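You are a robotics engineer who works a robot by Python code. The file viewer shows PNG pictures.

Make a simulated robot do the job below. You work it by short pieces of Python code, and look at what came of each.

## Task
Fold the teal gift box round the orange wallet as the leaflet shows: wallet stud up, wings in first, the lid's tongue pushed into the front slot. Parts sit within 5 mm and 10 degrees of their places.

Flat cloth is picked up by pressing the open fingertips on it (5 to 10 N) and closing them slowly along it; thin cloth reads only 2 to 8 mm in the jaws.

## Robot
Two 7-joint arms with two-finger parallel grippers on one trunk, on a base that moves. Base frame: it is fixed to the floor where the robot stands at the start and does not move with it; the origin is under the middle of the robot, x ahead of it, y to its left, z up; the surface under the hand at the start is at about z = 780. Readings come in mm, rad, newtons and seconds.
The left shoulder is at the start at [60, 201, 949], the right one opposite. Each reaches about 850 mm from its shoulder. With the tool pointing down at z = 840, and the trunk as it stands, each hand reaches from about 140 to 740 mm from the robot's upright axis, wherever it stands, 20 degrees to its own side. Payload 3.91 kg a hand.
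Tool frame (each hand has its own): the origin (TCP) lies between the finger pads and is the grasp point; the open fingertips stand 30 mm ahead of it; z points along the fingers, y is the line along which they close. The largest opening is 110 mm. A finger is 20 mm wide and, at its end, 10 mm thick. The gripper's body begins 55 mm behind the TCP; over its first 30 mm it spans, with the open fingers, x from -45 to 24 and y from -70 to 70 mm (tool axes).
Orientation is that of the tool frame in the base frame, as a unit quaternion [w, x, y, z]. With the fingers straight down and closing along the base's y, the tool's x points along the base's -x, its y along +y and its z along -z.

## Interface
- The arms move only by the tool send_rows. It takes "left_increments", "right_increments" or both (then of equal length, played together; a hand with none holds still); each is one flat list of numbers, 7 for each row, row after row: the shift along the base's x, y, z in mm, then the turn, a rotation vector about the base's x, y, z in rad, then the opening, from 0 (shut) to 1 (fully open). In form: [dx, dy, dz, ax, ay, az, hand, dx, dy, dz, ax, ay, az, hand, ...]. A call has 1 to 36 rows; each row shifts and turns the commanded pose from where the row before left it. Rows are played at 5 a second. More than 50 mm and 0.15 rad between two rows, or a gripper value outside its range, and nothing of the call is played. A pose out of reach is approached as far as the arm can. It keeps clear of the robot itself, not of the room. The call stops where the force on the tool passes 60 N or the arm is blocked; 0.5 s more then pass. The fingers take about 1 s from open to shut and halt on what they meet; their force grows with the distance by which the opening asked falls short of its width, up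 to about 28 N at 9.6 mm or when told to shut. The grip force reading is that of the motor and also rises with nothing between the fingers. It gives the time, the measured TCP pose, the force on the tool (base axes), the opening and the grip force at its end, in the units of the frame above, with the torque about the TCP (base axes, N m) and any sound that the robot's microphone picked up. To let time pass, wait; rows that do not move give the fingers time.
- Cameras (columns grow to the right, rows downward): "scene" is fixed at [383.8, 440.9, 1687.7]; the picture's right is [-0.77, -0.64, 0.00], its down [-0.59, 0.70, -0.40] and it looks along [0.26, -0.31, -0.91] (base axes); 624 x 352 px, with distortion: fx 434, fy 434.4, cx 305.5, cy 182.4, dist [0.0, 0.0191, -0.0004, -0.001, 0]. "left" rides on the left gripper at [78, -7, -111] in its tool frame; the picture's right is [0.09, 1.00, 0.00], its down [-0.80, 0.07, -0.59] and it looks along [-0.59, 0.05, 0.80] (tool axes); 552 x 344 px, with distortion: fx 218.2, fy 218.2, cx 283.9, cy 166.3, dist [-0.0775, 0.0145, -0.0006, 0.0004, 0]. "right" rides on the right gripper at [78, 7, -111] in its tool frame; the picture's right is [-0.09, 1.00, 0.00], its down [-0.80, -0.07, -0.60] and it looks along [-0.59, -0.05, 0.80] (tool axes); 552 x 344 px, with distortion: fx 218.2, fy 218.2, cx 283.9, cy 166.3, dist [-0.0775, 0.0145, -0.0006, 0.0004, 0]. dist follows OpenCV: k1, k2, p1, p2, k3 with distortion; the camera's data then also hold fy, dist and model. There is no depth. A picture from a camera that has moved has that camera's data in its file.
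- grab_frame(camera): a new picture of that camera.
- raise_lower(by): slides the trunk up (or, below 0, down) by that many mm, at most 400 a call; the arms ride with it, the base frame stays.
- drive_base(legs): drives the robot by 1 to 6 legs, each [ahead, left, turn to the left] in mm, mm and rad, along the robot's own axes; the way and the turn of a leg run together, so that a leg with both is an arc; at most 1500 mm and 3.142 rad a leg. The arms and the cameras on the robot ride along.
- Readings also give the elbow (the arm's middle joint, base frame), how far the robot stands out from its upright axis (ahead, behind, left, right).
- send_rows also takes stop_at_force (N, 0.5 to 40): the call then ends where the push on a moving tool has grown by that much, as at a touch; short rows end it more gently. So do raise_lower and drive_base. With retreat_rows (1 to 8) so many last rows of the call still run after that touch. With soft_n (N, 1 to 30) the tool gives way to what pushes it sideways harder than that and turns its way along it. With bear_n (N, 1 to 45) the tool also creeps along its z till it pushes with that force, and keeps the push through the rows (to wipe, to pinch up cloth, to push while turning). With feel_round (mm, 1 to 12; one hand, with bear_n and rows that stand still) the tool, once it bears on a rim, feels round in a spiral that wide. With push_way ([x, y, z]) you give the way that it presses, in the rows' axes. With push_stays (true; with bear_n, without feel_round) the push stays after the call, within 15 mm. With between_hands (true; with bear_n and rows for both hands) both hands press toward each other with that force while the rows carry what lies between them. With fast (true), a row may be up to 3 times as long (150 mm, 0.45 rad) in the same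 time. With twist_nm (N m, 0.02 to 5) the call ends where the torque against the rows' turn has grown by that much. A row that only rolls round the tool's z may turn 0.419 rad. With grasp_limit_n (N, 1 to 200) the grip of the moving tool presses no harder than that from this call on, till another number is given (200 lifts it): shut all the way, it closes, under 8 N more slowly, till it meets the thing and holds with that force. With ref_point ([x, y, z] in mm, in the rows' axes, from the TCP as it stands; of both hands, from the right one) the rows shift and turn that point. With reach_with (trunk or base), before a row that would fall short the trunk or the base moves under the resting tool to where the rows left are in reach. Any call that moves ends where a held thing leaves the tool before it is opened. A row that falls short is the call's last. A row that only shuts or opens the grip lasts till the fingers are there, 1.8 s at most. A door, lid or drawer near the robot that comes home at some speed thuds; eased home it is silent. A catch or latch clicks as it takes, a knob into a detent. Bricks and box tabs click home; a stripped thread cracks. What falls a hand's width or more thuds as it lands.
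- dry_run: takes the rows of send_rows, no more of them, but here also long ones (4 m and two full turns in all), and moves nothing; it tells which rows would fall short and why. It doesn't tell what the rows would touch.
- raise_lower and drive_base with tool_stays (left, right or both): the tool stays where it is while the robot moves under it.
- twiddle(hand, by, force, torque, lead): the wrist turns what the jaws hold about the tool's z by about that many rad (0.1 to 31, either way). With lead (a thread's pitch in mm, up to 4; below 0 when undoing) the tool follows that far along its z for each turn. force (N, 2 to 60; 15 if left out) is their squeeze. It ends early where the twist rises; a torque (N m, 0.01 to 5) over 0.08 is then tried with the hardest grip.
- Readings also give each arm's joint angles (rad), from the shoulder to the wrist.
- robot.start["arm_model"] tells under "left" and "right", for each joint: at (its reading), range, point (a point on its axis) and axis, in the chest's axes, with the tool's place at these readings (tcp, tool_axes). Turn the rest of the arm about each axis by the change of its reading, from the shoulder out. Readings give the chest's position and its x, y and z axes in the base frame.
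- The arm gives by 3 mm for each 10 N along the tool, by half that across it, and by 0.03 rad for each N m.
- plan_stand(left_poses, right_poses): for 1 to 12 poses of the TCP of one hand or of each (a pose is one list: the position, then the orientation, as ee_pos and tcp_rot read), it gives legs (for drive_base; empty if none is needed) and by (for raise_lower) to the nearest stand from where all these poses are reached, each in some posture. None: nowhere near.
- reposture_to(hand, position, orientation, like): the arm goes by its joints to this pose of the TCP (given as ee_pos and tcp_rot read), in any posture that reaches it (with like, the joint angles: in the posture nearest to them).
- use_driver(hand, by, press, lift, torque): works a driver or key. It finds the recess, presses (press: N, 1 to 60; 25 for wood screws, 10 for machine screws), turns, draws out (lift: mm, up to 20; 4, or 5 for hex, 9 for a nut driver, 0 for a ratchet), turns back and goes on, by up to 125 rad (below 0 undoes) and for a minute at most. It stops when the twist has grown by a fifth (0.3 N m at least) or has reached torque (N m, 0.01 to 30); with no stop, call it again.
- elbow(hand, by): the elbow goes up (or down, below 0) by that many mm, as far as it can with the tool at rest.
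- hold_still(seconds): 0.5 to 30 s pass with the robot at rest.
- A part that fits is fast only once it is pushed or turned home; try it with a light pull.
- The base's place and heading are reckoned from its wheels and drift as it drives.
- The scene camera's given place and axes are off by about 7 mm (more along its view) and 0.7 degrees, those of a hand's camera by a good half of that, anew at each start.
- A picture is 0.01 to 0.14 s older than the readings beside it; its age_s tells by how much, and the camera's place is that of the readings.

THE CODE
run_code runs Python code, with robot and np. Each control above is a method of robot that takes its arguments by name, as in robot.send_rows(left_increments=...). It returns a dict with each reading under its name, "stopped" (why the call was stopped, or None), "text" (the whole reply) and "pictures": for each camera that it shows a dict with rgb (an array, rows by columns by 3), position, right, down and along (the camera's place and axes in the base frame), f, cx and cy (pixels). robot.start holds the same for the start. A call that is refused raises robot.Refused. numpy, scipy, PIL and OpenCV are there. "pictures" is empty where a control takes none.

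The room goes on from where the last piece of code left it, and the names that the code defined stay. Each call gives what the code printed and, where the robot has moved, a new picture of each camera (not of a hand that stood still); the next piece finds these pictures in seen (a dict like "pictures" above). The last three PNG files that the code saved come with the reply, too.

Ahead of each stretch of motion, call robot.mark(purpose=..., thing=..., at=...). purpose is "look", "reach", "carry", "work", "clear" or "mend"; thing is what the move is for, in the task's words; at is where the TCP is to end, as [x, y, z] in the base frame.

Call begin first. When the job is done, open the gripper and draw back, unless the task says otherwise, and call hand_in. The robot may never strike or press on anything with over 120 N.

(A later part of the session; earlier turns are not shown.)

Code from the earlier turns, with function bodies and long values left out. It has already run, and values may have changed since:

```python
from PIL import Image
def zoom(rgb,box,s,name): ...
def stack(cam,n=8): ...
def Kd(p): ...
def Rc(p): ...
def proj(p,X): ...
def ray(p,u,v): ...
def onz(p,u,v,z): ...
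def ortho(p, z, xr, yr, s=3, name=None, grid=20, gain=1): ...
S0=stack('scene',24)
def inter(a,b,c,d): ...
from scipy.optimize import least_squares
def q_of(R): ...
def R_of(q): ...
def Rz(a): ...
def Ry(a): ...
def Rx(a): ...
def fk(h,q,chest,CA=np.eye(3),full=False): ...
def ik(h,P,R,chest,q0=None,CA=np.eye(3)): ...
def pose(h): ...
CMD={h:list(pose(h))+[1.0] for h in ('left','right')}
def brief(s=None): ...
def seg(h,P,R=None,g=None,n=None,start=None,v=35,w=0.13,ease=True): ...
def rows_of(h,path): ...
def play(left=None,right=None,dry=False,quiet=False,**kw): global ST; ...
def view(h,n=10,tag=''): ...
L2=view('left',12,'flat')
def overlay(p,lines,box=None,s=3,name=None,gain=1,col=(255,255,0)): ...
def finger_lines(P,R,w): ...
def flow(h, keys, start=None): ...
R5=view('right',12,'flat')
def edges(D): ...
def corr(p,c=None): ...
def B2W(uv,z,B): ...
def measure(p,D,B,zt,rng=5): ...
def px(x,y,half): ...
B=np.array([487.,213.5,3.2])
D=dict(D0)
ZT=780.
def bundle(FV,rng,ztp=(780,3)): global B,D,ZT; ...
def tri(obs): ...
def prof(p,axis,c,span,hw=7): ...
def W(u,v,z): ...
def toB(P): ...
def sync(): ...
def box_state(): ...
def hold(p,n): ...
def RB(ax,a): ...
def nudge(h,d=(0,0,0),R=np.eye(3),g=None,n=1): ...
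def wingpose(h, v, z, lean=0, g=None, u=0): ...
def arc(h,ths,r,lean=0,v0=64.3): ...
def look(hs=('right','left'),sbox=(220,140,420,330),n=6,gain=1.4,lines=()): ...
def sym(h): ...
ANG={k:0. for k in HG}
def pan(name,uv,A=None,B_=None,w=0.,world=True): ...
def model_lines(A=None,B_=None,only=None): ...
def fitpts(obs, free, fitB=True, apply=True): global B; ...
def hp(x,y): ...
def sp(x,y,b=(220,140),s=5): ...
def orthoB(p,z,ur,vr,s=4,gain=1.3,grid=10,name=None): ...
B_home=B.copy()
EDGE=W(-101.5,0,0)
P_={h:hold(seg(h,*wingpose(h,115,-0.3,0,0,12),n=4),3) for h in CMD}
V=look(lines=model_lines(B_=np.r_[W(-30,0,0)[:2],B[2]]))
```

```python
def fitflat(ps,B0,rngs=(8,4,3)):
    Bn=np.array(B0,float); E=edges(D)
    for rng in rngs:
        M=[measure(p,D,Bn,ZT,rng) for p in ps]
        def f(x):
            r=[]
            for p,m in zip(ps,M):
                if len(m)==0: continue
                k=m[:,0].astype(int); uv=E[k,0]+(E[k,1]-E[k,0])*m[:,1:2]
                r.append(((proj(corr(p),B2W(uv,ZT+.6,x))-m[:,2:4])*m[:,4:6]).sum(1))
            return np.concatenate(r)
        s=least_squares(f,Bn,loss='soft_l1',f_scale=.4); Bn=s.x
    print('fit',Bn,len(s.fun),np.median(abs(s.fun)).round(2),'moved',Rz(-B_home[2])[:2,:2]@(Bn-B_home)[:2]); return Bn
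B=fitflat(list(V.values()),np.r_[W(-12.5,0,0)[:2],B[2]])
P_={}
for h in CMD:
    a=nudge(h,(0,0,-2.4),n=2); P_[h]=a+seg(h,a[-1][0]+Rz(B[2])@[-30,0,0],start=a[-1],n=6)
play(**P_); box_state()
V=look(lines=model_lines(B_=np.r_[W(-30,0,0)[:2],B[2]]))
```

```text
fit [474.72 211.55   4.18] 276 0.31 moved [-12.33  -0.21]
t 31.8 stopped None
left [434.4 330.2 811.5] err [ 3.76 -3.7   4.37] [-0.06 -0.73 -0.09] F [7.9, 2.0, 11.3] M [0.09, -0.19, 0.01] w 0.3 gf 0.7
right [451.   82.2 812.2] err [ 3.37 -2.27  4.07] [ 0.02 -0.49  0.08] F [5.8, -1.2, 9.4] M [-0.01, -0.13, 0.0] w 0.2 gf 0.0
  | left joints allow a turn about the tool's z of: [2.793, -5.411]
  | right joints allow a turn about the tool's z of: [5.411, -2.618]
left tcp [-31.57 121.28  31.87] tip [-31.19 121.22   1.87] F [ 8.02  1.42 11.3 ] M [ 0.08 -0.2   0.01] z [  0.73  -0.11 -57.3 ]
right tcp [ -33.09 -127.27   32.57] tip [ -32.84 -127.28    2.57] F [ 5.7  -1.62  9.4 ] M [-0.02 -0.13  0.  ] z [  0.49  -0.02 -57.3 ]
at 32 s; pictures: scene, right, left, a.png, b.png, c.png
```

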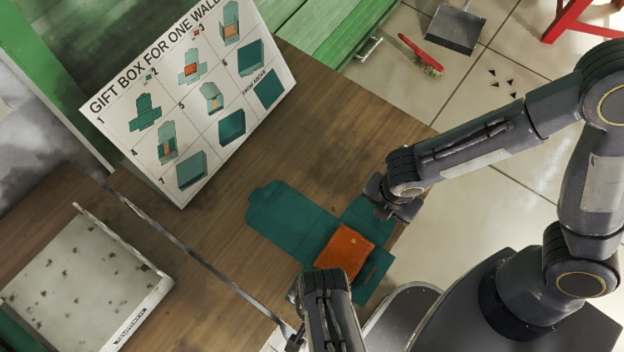

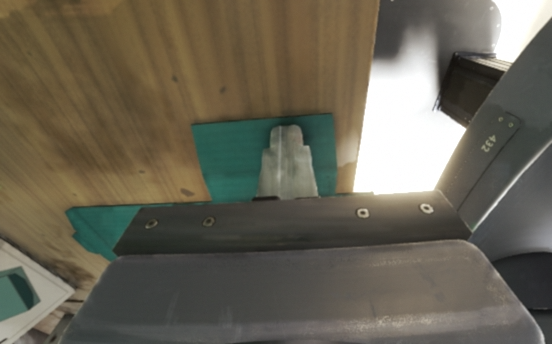

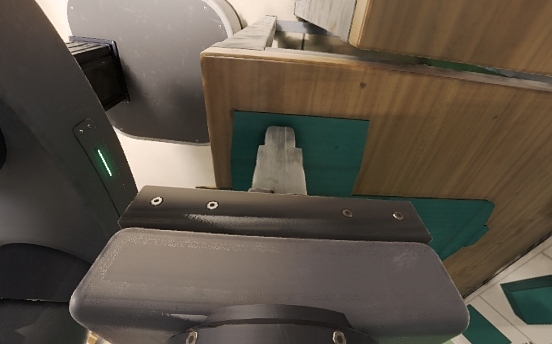

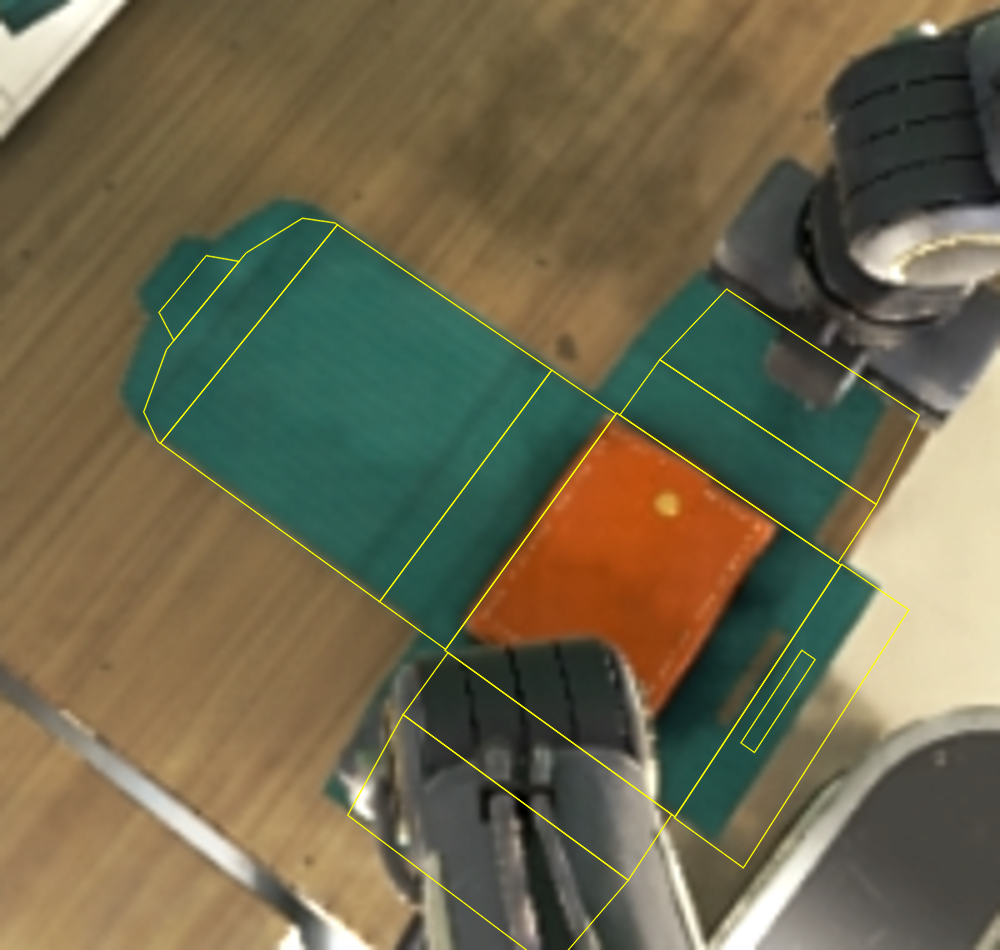

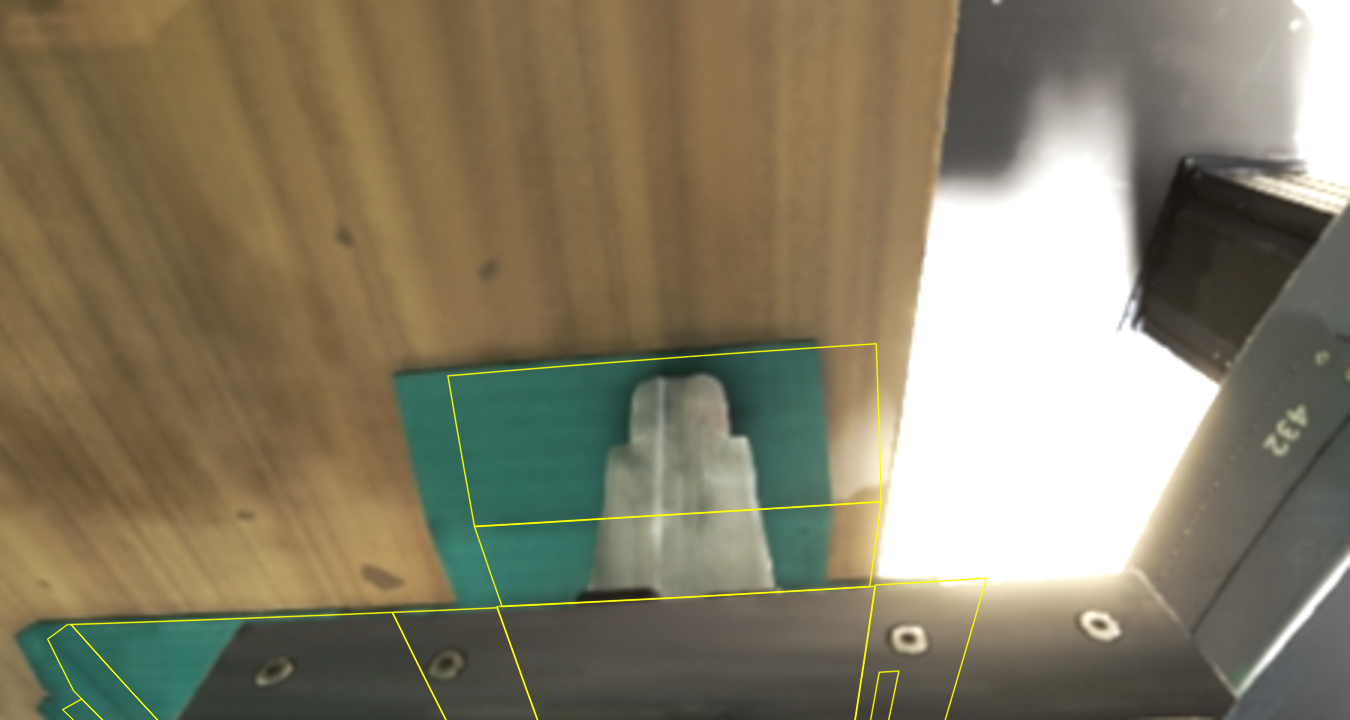

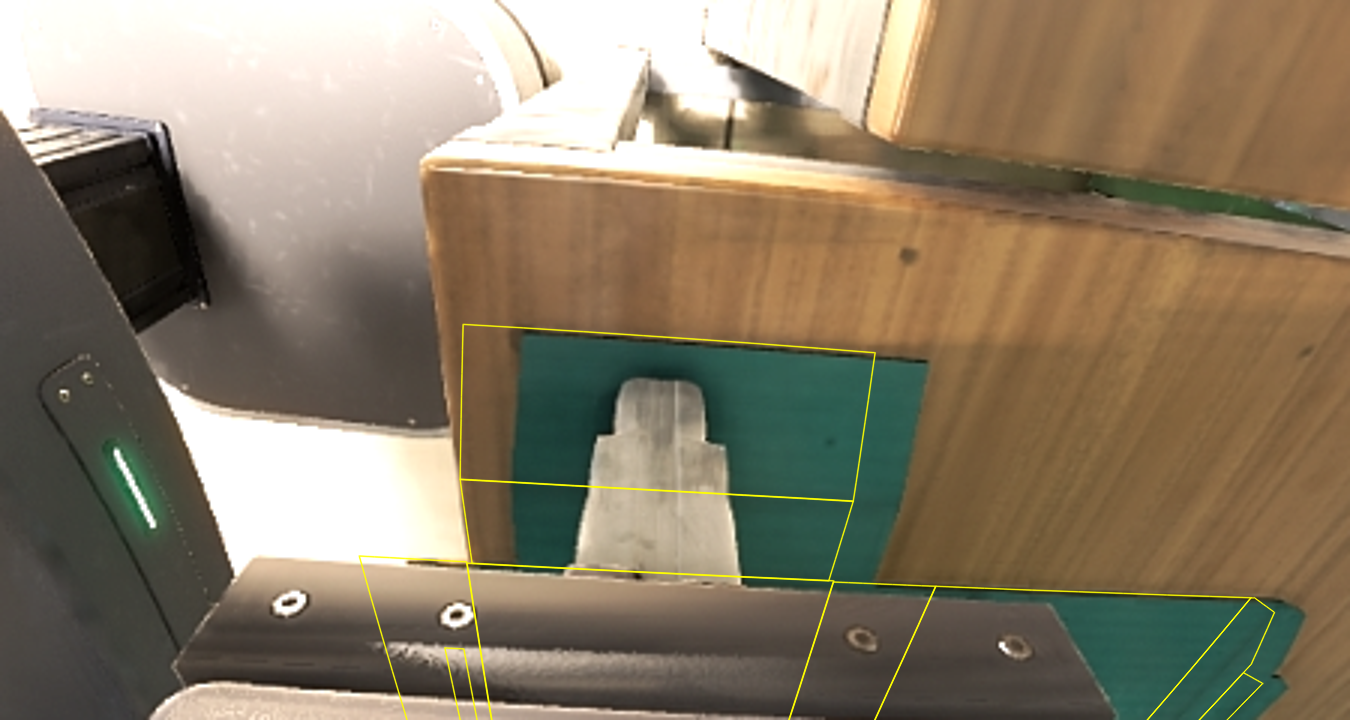

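```python
B=fitflat(list(V.values()),np.r_[W(-16,0,0)[:2],B[2]])
P_={}
for h,zc in (('left',-1.6),('right',-0.3)):
    P1,R1_,_=wingpose(h,113,zc,0,0,68); p0=CMD[h][0]
    P_[h]=hold(flow(h,[(2,p0+[4,0,10],R1_,0),(6,P1+[0,0,8],R1_,0),(9,P1,R1_,0)]),2)
play(**P_); box_state()
```

```text
fit [458.79 209.3    4.05] 289 0.38 moved [-28.39  -1.37]
t 34.1 stopped None
left [517.6 333.6 810.6] err [-0.34 -3.19  2.87] [0.16 0.01 0.09] F [-1.3, 1.1, 5.1] M [0.03, 0.07, 0.0] w 0.3 gf 0.4
right [535.1  89.2 810.5] err [-0.2  -2.2   0.77] [ 0.08  0.08 -0.24] F [-0.3, -0.1, -1.3] M [0.0, 0.01, -0.04] w 0.2 gf 0.1
  | left joints allow a turn about the tool's z of: [2.443, -5.236]
  | right joints allow a turn about the tool's z of: [5.236, -2.269]
left tcp [ 67.44 119.84  30.97] tip [ 67.44 119.93   0.97] F [-1.22  1.19  5.1 ] M [0.03 0.07 0.  ] z [  0.01   0.16 -57.3 ]
right tcp [  67.64 -125.18   30.87] tip [  67.6  -125.14    0.87] F [-0.31 -0.08 -1.3 ] M [ 0.    0.01 -0.04] z [ -0.08   0.08 -57.3 ]
at 34 s; pictures: scene, right, left
```

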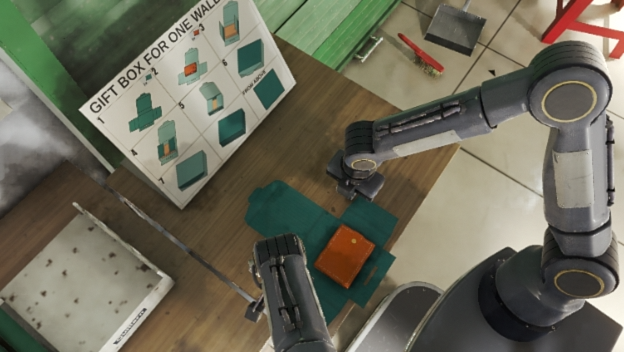

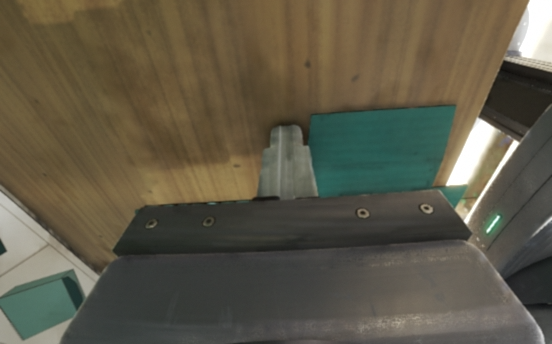

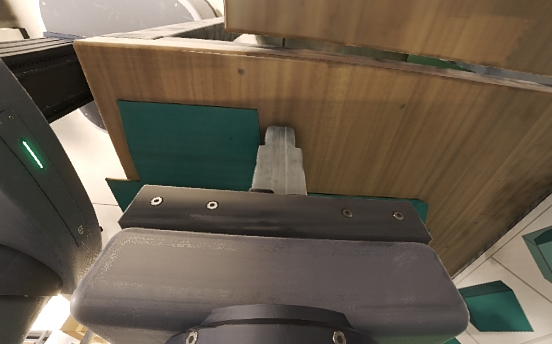

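```python
CMD['left'][0]+=[0,-2.6,0]; CMD['right'][0]+=[.4,-1.6,0]
P_={}
for h,dz in (('left',0),('right',-1.3)):
    a=nudge(h,(-1,0,dz),n=2); P_[h]=a+seg(h,a[-1][0]+Rz(B[2])@[-52,0,0],start=a[-1],n=10)
play(**P_); box_state()
V=look(lines=model_lines(B_=np.r_[W(-48,0,0)[:2],B[2]]),sbox=(230,160,430,350))
```

```text
t 36.8 stopped None
left [467.5 330.  809.6] err [ 2.43 -0.45  1.87] [ 0.02 -0.65  0.25] F [5.9, 2.1, 5.5] M [0.03, -0.14, 0.0] w 0.3 gf 0.4
right [482.3  87.1 810.4] err [-0.54  1.04  1.97] [ 0.01 -0.16 -0.24] F [0.9, -0.7, 2.3] M [0.03, 0.0, 0.02] w 0.2 gf 0.1
  | left joints allow a turn about the tool's z of: [2.618, -5.236]
  | right joints allow a turn about the tool's z of: [5.236, -2.443]
left tcp [ 17.21 119.79  29.97] tip [ 17.55 119.77  -0.03] F [6.03 1.68 5.5 ] M [ 0.02 -0.14  0.  ] z [  0.65  -0.02 -57.3 ]
right tcp [  14.82 -123.55   30.77] tip [  14.91 -123.56    0.77] F [ 0.85 -0.76  2.3 ] M [ 0.03 -0.    0.02] z [  0.16  -0.01 -57.3 ]
at 37 s; pictures: scene, right, left, a.png, b.png, c.png
```

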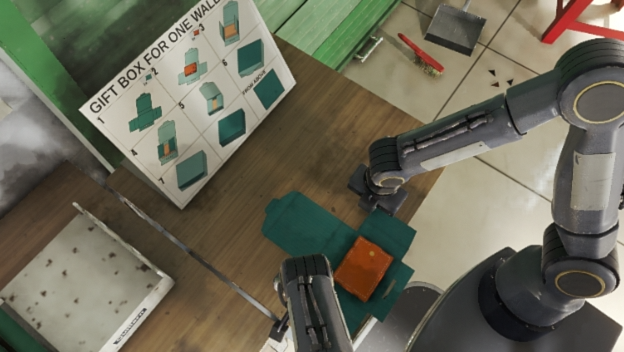

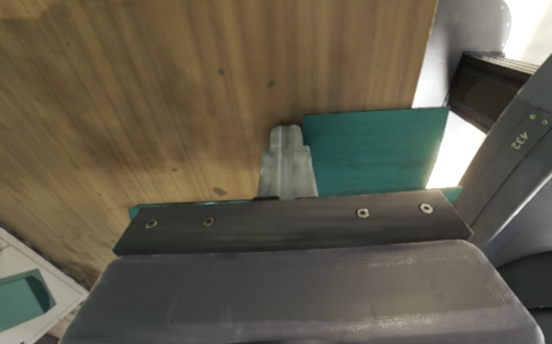

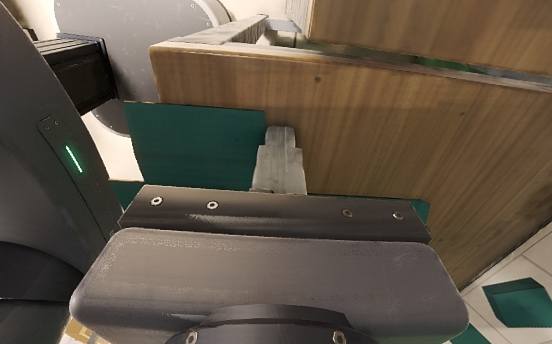

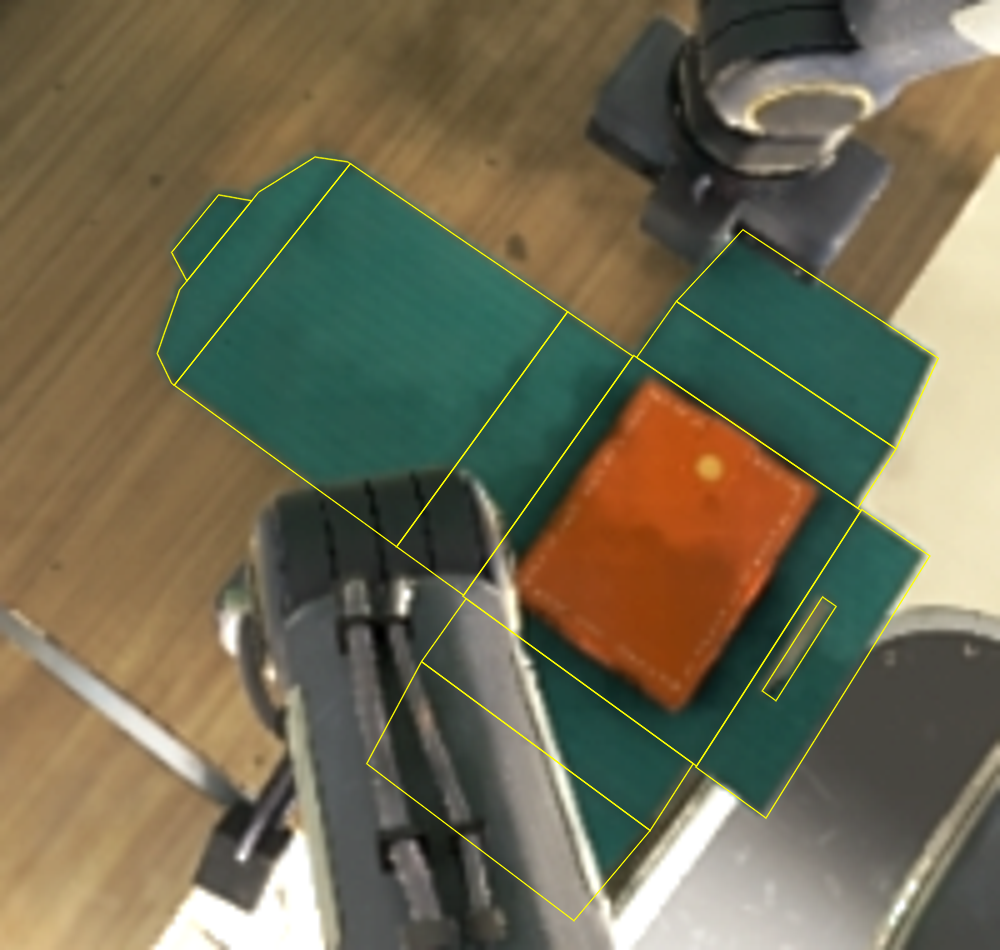

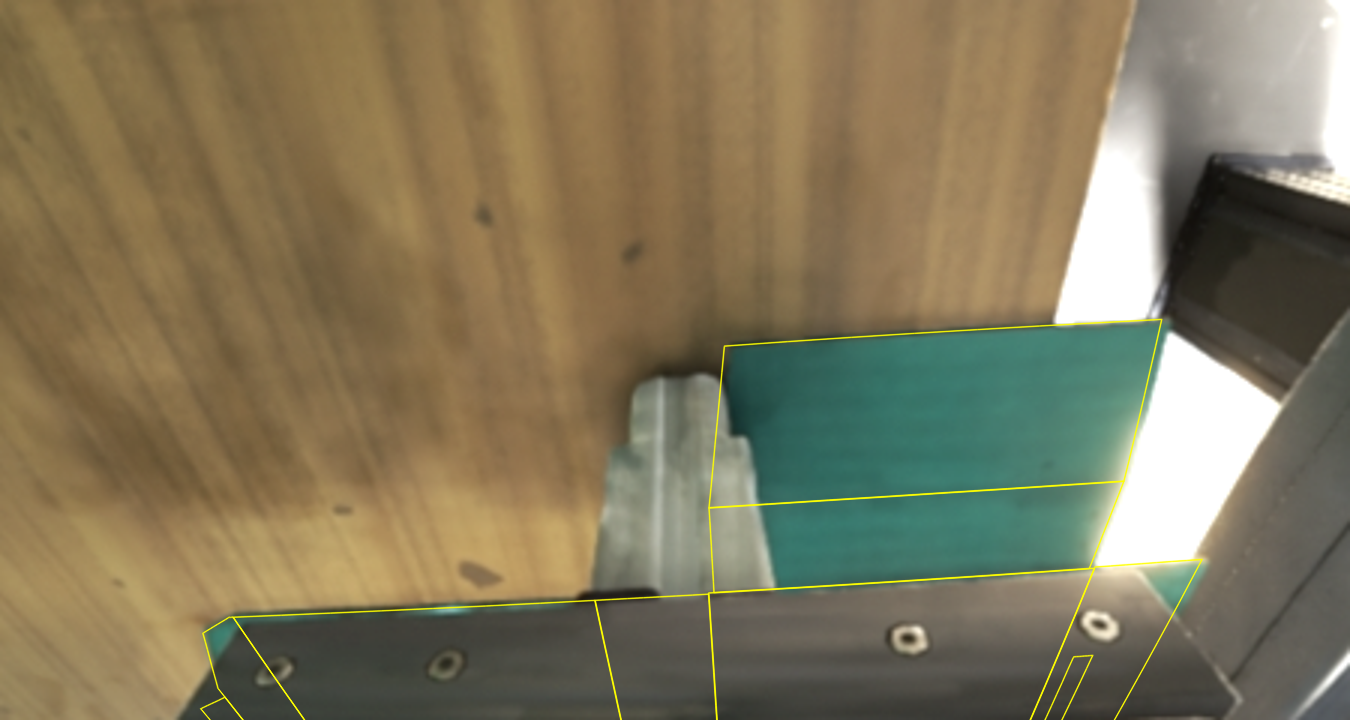

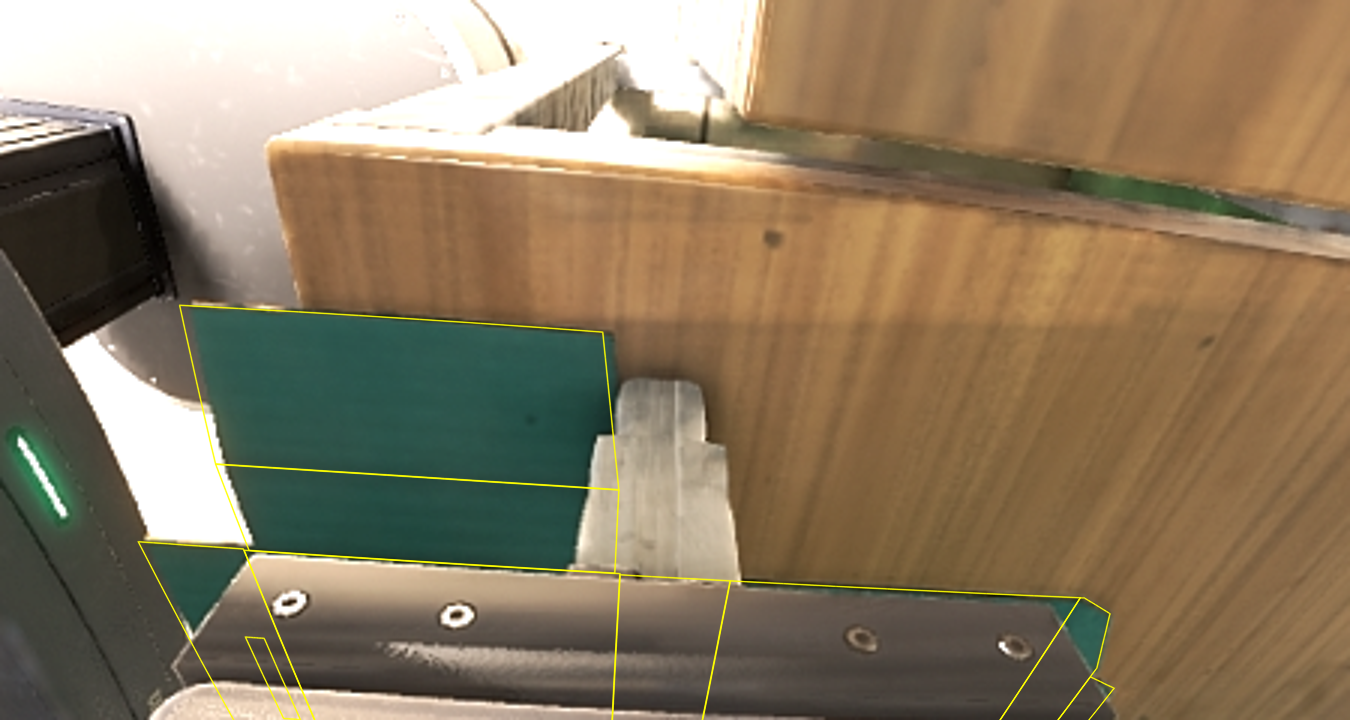

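```python
B=fitflat(list(V.values()),np.r_[W(-47,0,0)[:2],B[2]-.5])
def edge_u(v):
    d=Rz(B_home[2]-B[2])@[0,1,0]; e=toB(EDGE); return e[0]+d[0]/d[1]*(v-e[1])
print(edge_u(140),edge_u(-140))
US={'left':edge_u(140)-16.5,'right':edge_u(-140)-18}
robot.mark(purpose="reach",thing="wings of the gift box",at=list(wingpose('right',136,-16,35,0,US['right'])[0]))
P_={}
for h in CMD:
    u=US[h]; K=[(2,wingpose(h,112,12,3,0,66)),(8,wingpose(h,148,22,35,0,u+8)),(10,wingpose(h,150,10,35,0,u)),(12,wingpose(h,143,-6,35,0,u)),(14,wingpose(h,135,-15.5,35,0,u))]
    P_[h]=flow(h,[(t,*p) for t,p in K])
play(**P_,dry=True)
play(**P_); box_state()
def corner(h):
    P,R=pose(h); return toB(P+R@[-10,0,30])
print(corner('left'),corner('right'))
SB=(240,162,440,352)
V=look(lines=model_lines(),sbox=SB)
```

```text
fit [412.52 205.86   3.77] 141 0.25 moved [-74.79  -1.65]
-27.016626703510187 -26.410552818326533
every row is in reach
t 40.0 stopped None
left [358.9 362.3 783.5] err [ 0.36 -0.75  0.83] [-0.    0.16  0.25] F [0.8, 0.9, -0.6] M [-0.04, -0.02, 0.03] w 0.3 gf 0.4
right [377.5  42.9 783.7] err [-1.25  0.01  0.33] [ 0.15 -0.01 -0.21] F [0.1, 0.6, 0.1] M [-0.04, -0.02, 0.0] w 0.2 gf 0.1
  | left joints allow a turn about the tool's z of: [2.269, -5.934]
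  | right joints allow a turn about the tool's z of: [5.934, -2.269]
left tcp [-43.21 159.63   3.87] tip [-43.2  142.42 -20.71] F [ 0.86  0.85 -0.6 ] M [-0.04 -0.02  0.03] z [  0.01 -32.86 -46.94]
right tcp [ -45.66 -160.31    4.07] tip [ -45.59 -143.03  -20.46] F [0.14 0.59 0.1 ] M [-0.04 -0.02  0.  ] z [  0.14  32.99 -46.85]
[-43.15 134.23 -14.98] [ -45.56 -134.86  -14.71]
at 40 s; pictures: scene, right, left, a.png, b.png, c.png
```

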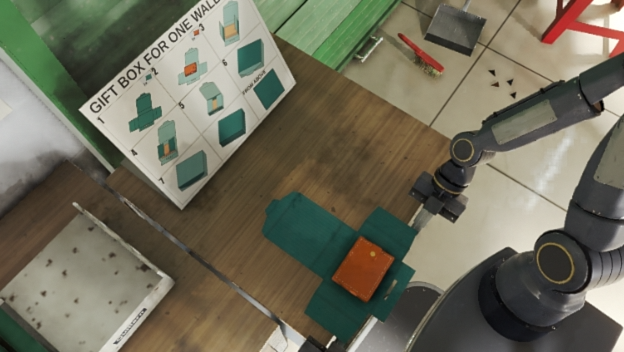

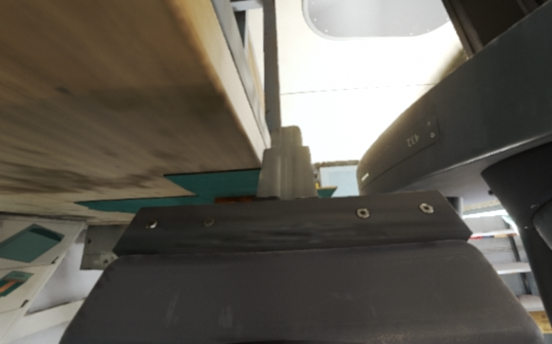

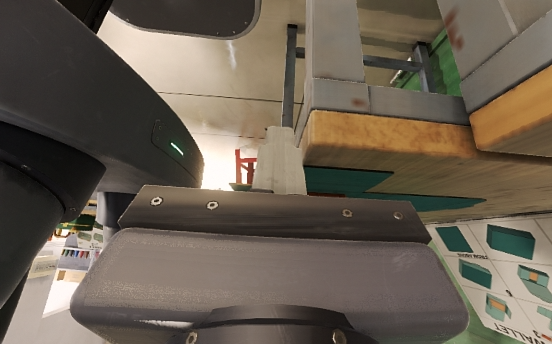

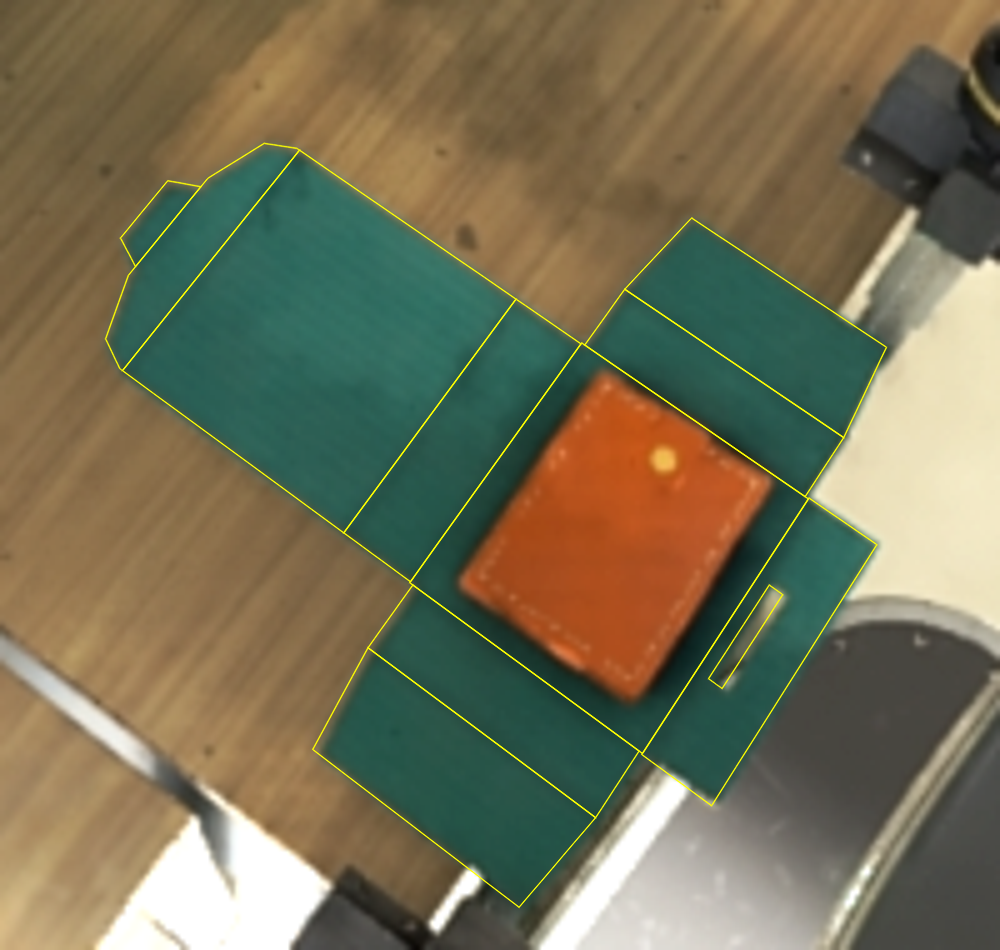

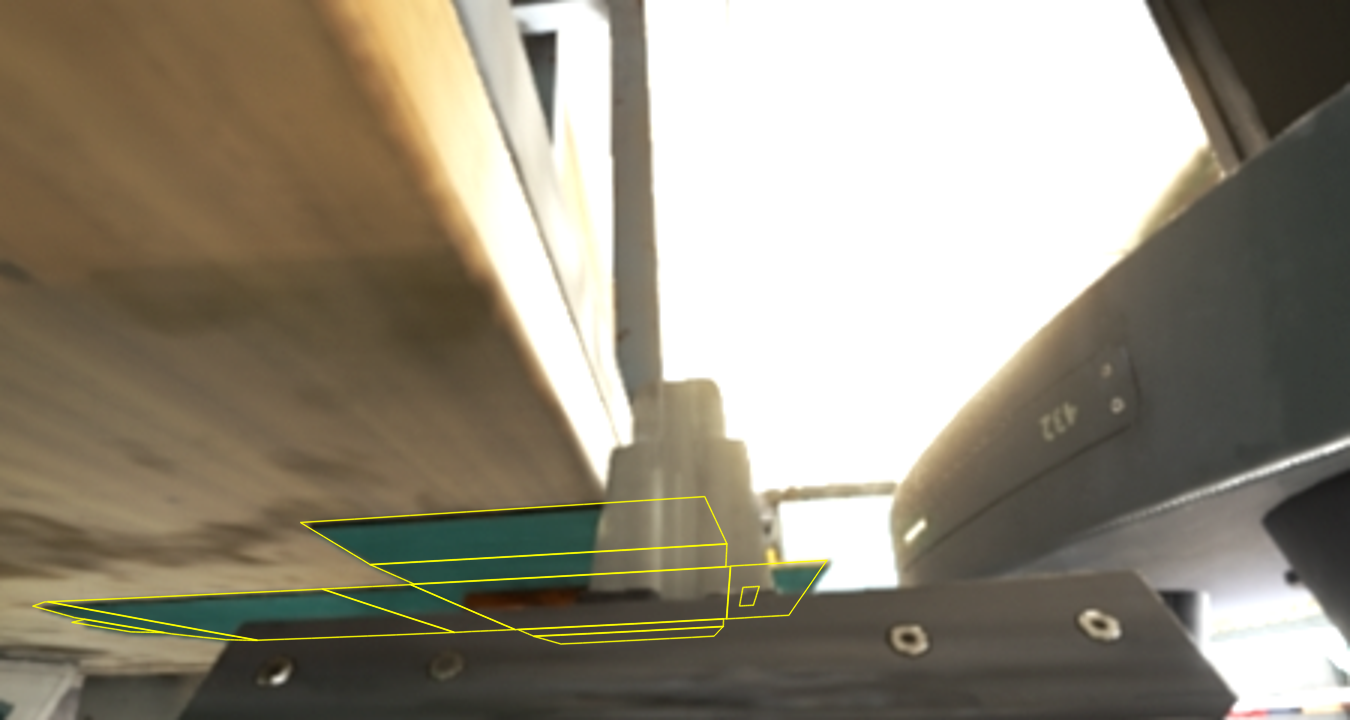

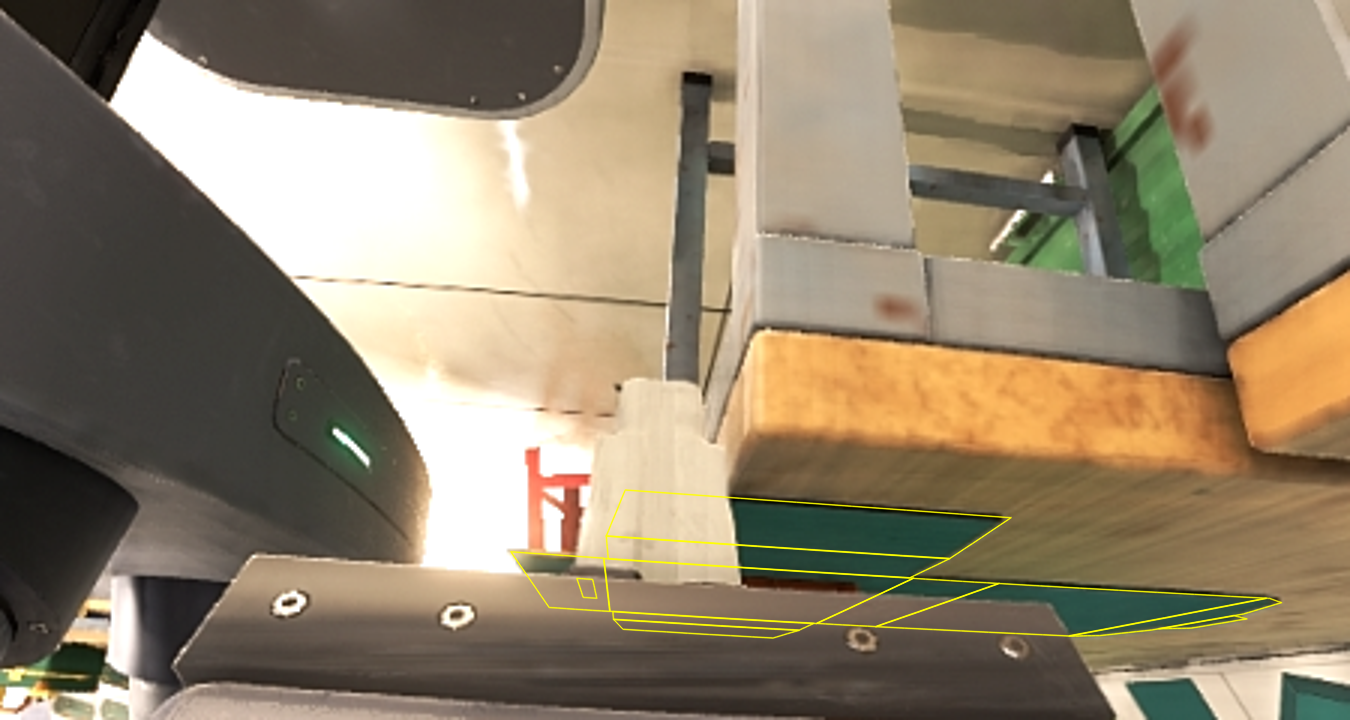

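```python
B=fitflat([V['scene']],B,(3,3)); Vflat=V
robot.mark(purpose="work",thing="wings of the gift box",at=list(wingpose('right',62,30,35,0,0)[0]))
def scoop(h,th,r=77.2,d=14,lean=35,u=None):
    t,l=np.radians(th),np.radians(lean)
    return wingpose(h,64.3+r*np.cos(t)-d*np.sin(l),r*np.sin(t)-d*np.cos(l),lean,0,US[h] if u is None else u)
P_={h:hold([scoop(h,t) for t in (-1,3,8,13,19,25,30)],3) for h in CMD}
play(**P_); box_state(); print(corner('left'),corner('right'))
ANG.update(wl=30,wr=30)
V=look(lines=model_lines(),sbox=SB)
```

```text
fit [410.74 205.43   4.19] 128 0.09 moved [-76.59  -1.97]
t 42.9 stopped None
left [355.3 350.4 825.9] err [-1.19  0.03  0.6 ] [-0.    0.16 -0.16] F [-0.9, 0.4, -0.4] M [0.05, 0.0, 0.0] w 0.3 gf 0.0
right [377.4  52.6 826. ] err [ 0.1  -1.45 -0.  ] [ 0.07  0.07 -0.09] F [0.2, 0.1, -0.6] M [-0.01, 0.05, -0.01] w 0.2 gf 0.0
  | left joints allow a turn about the tool's z of: [2.618, -5.236]
  | right joints allow a turn about the tool's z of: [5.76, -2.443]
left tcp [-44.7  148.64  46.27] tip [-44.82 131.43  21.69] F [-0.87  0.46 -0.4 ] M [ 0.05 -0.    0.  ] z [ -0.23 -32.86 -46.94]
right tcp [ -44.42 -149.98   46.37] tip [ -44.42 -132.74   21.81] F [ 0.21  0.09 -0.6 ] M [-0.01  0.05 -0.01] z [  0.    32.93 -46.89]
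[-44.83 123.24  27.42] [ -44.4  -124.56   27.56]
at 43 s; pictures: scene, right, left, a.png, b.png, c.png
```

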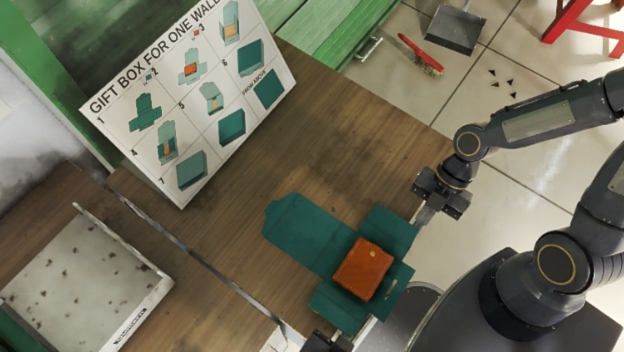

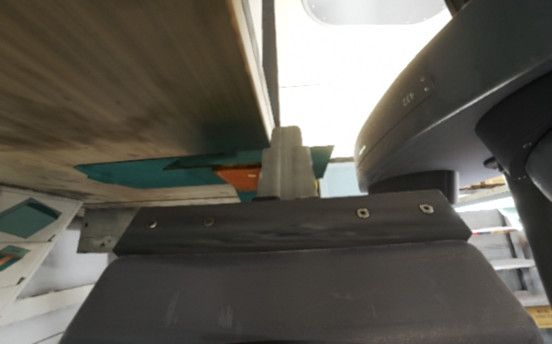

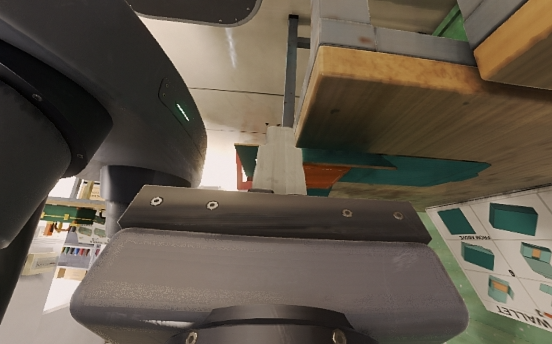

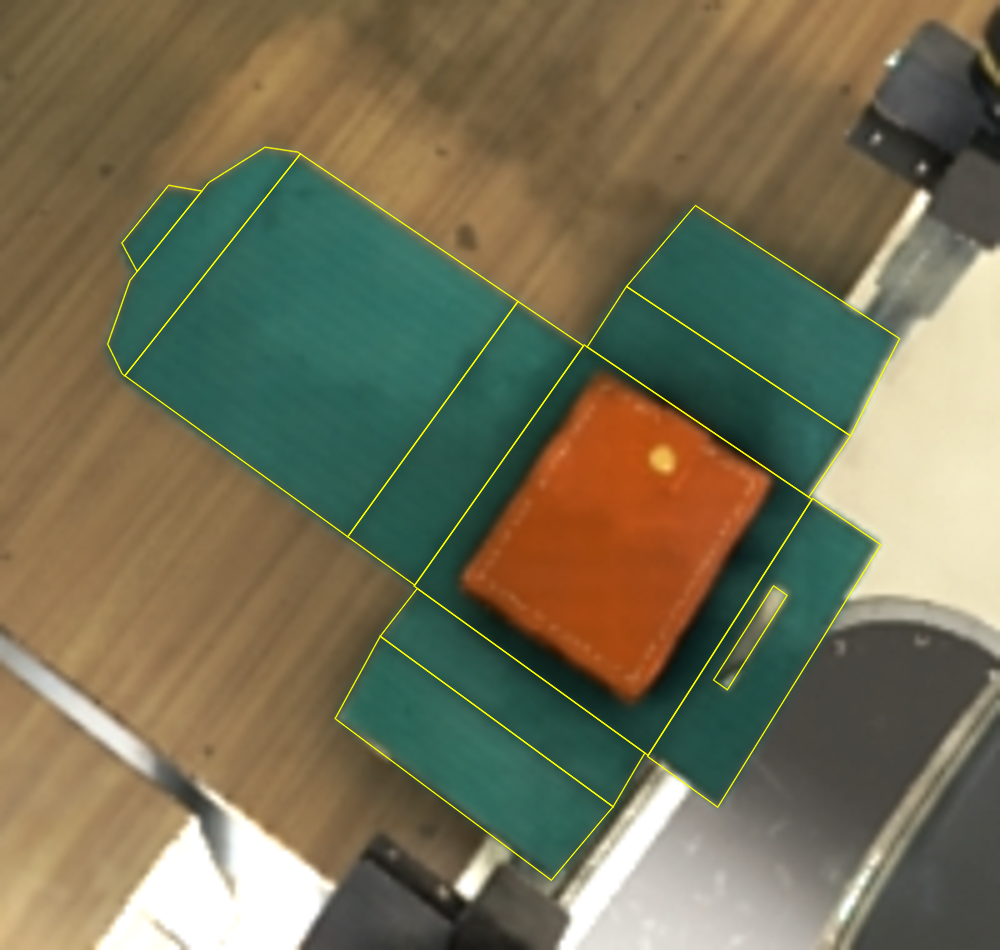

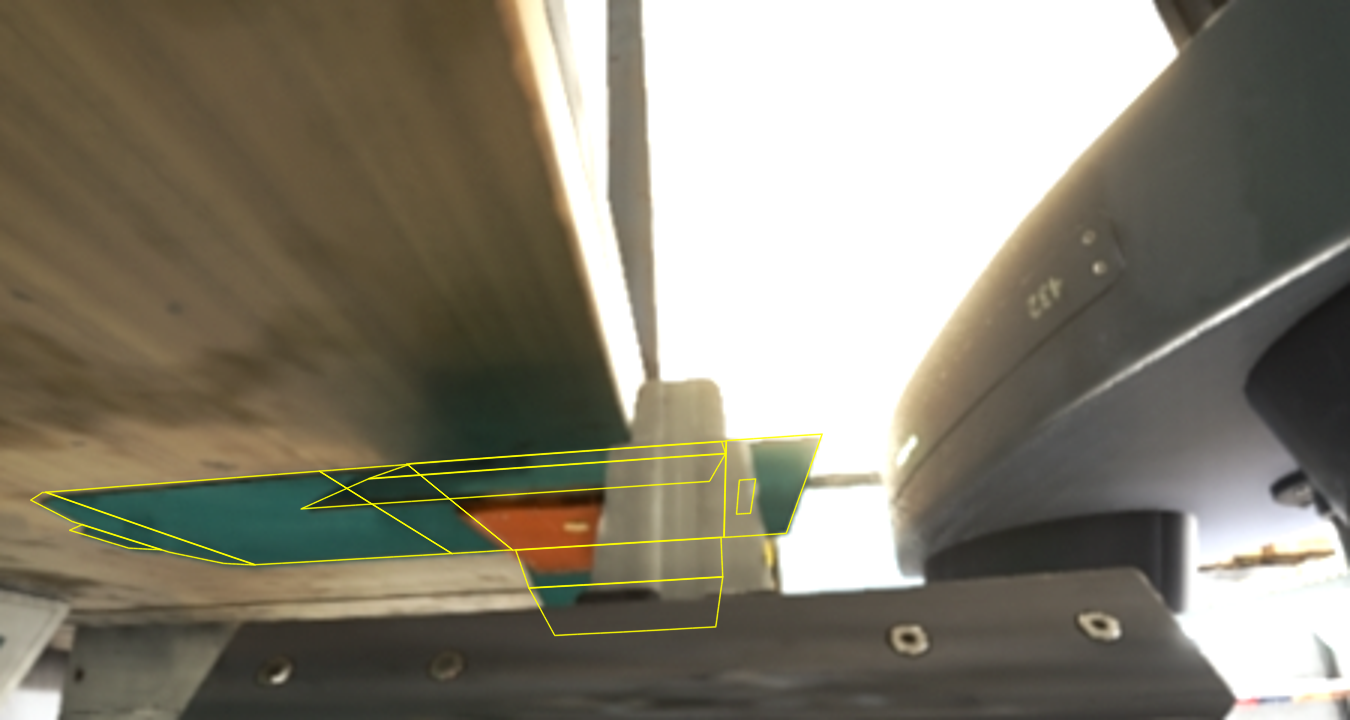

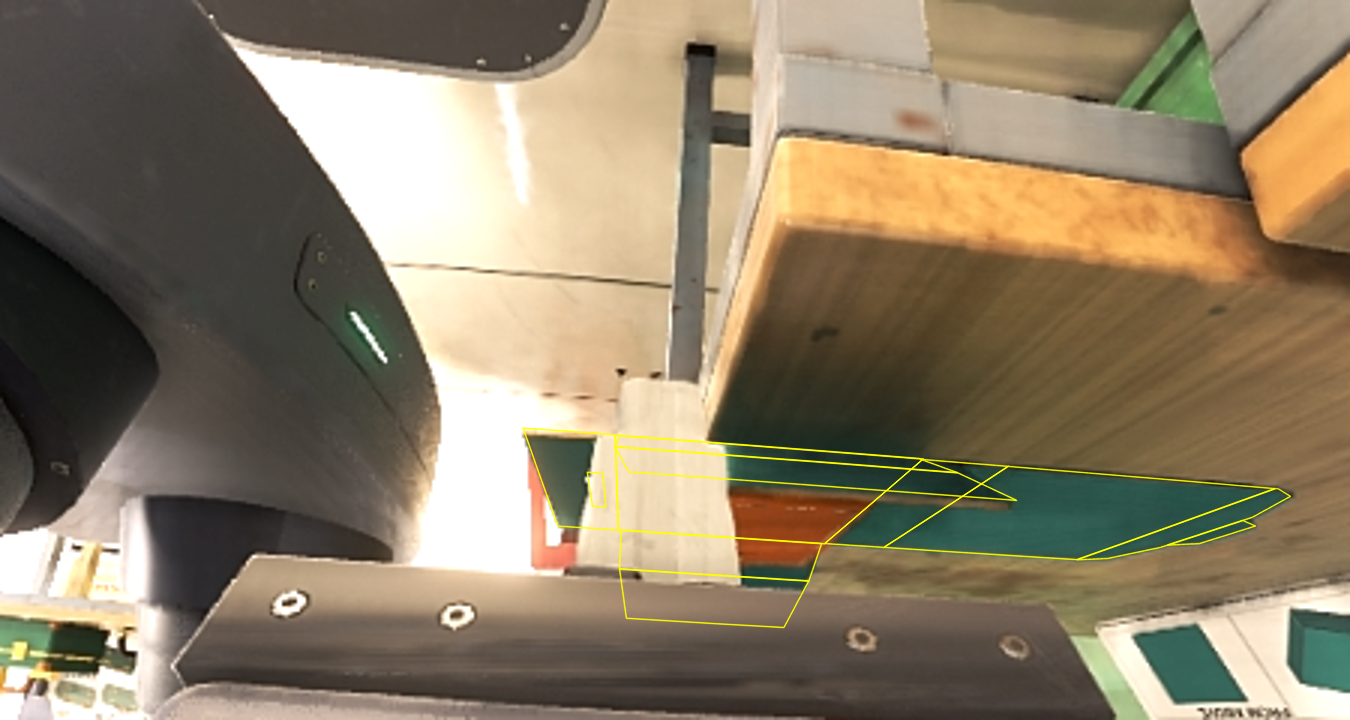

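```python
def onside(h,th,rho,lean=35,u=None,off=.7):
    t=np.radians(th); return wingpose(h,64.3+rho*np.cos(t)+off*np.sin(t),.6+rho*np.sin(t)-off*np.cos(t),lean,0,US[h] if u is None else u)
P_={h:hold([scoop(h,t,76.5) for t in (35,42,49)]+[onside(h,t,r) for t,r in ((56,61),(64,58),(72,54),(80,49),(86,44),(90,40))],2) for h in CMD}
play(**P_,dry=True)
play(**P_); box_state(); print(corner('left'),corner('right'))
ANG.update(wl=90,wr=90)
V=look(lines=model_lines(),sbox=SB)
```

```text
every row is in reach
t 45.2 stopped None
left [360.9 292.3 839.3] err [ 0.16 -0.1   0.53] [-0.    0.16 -0.16] F [1.1, 0.5, -0.1] M [0.05, 0.01, -0.04] w 0.3 gf 0.2
right [370.9 112.1 840.3] err [-2.16  0.08  0.83] [ 0.07  0.07 -0.09] F [-0.8, -0.5, 0.2] M [0.0, 0.06, -0.02] w 0.2 gf 0.1
  | left joints allow a turn about the tool's z of: [2.793, -5.061]
  | right joints allow a turn about the tool's z of: [5.585, -2.618]
left tcp [-43.36  90.28  59.67] tip [-43.48  73.08  35.09] F [ 1.13  0.42 -0.1 ] M [ 0.05  0.01 -0.04] z [ -0.23 -32.86 -46.94]
right tcp [-46.56 -90.16  60.67] tip [-46.56 -72.92  36.11] F [-0.83 -0.44  0.2 ] M [ 0.    0.06 -0.02] z [  0.    32.93 -46.89]
[-43.49  64.89  40.82] [-46.54 -64.74  41.86]
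at 45 s; pictures: scene, right, left, a.png, b.png, c.png
```

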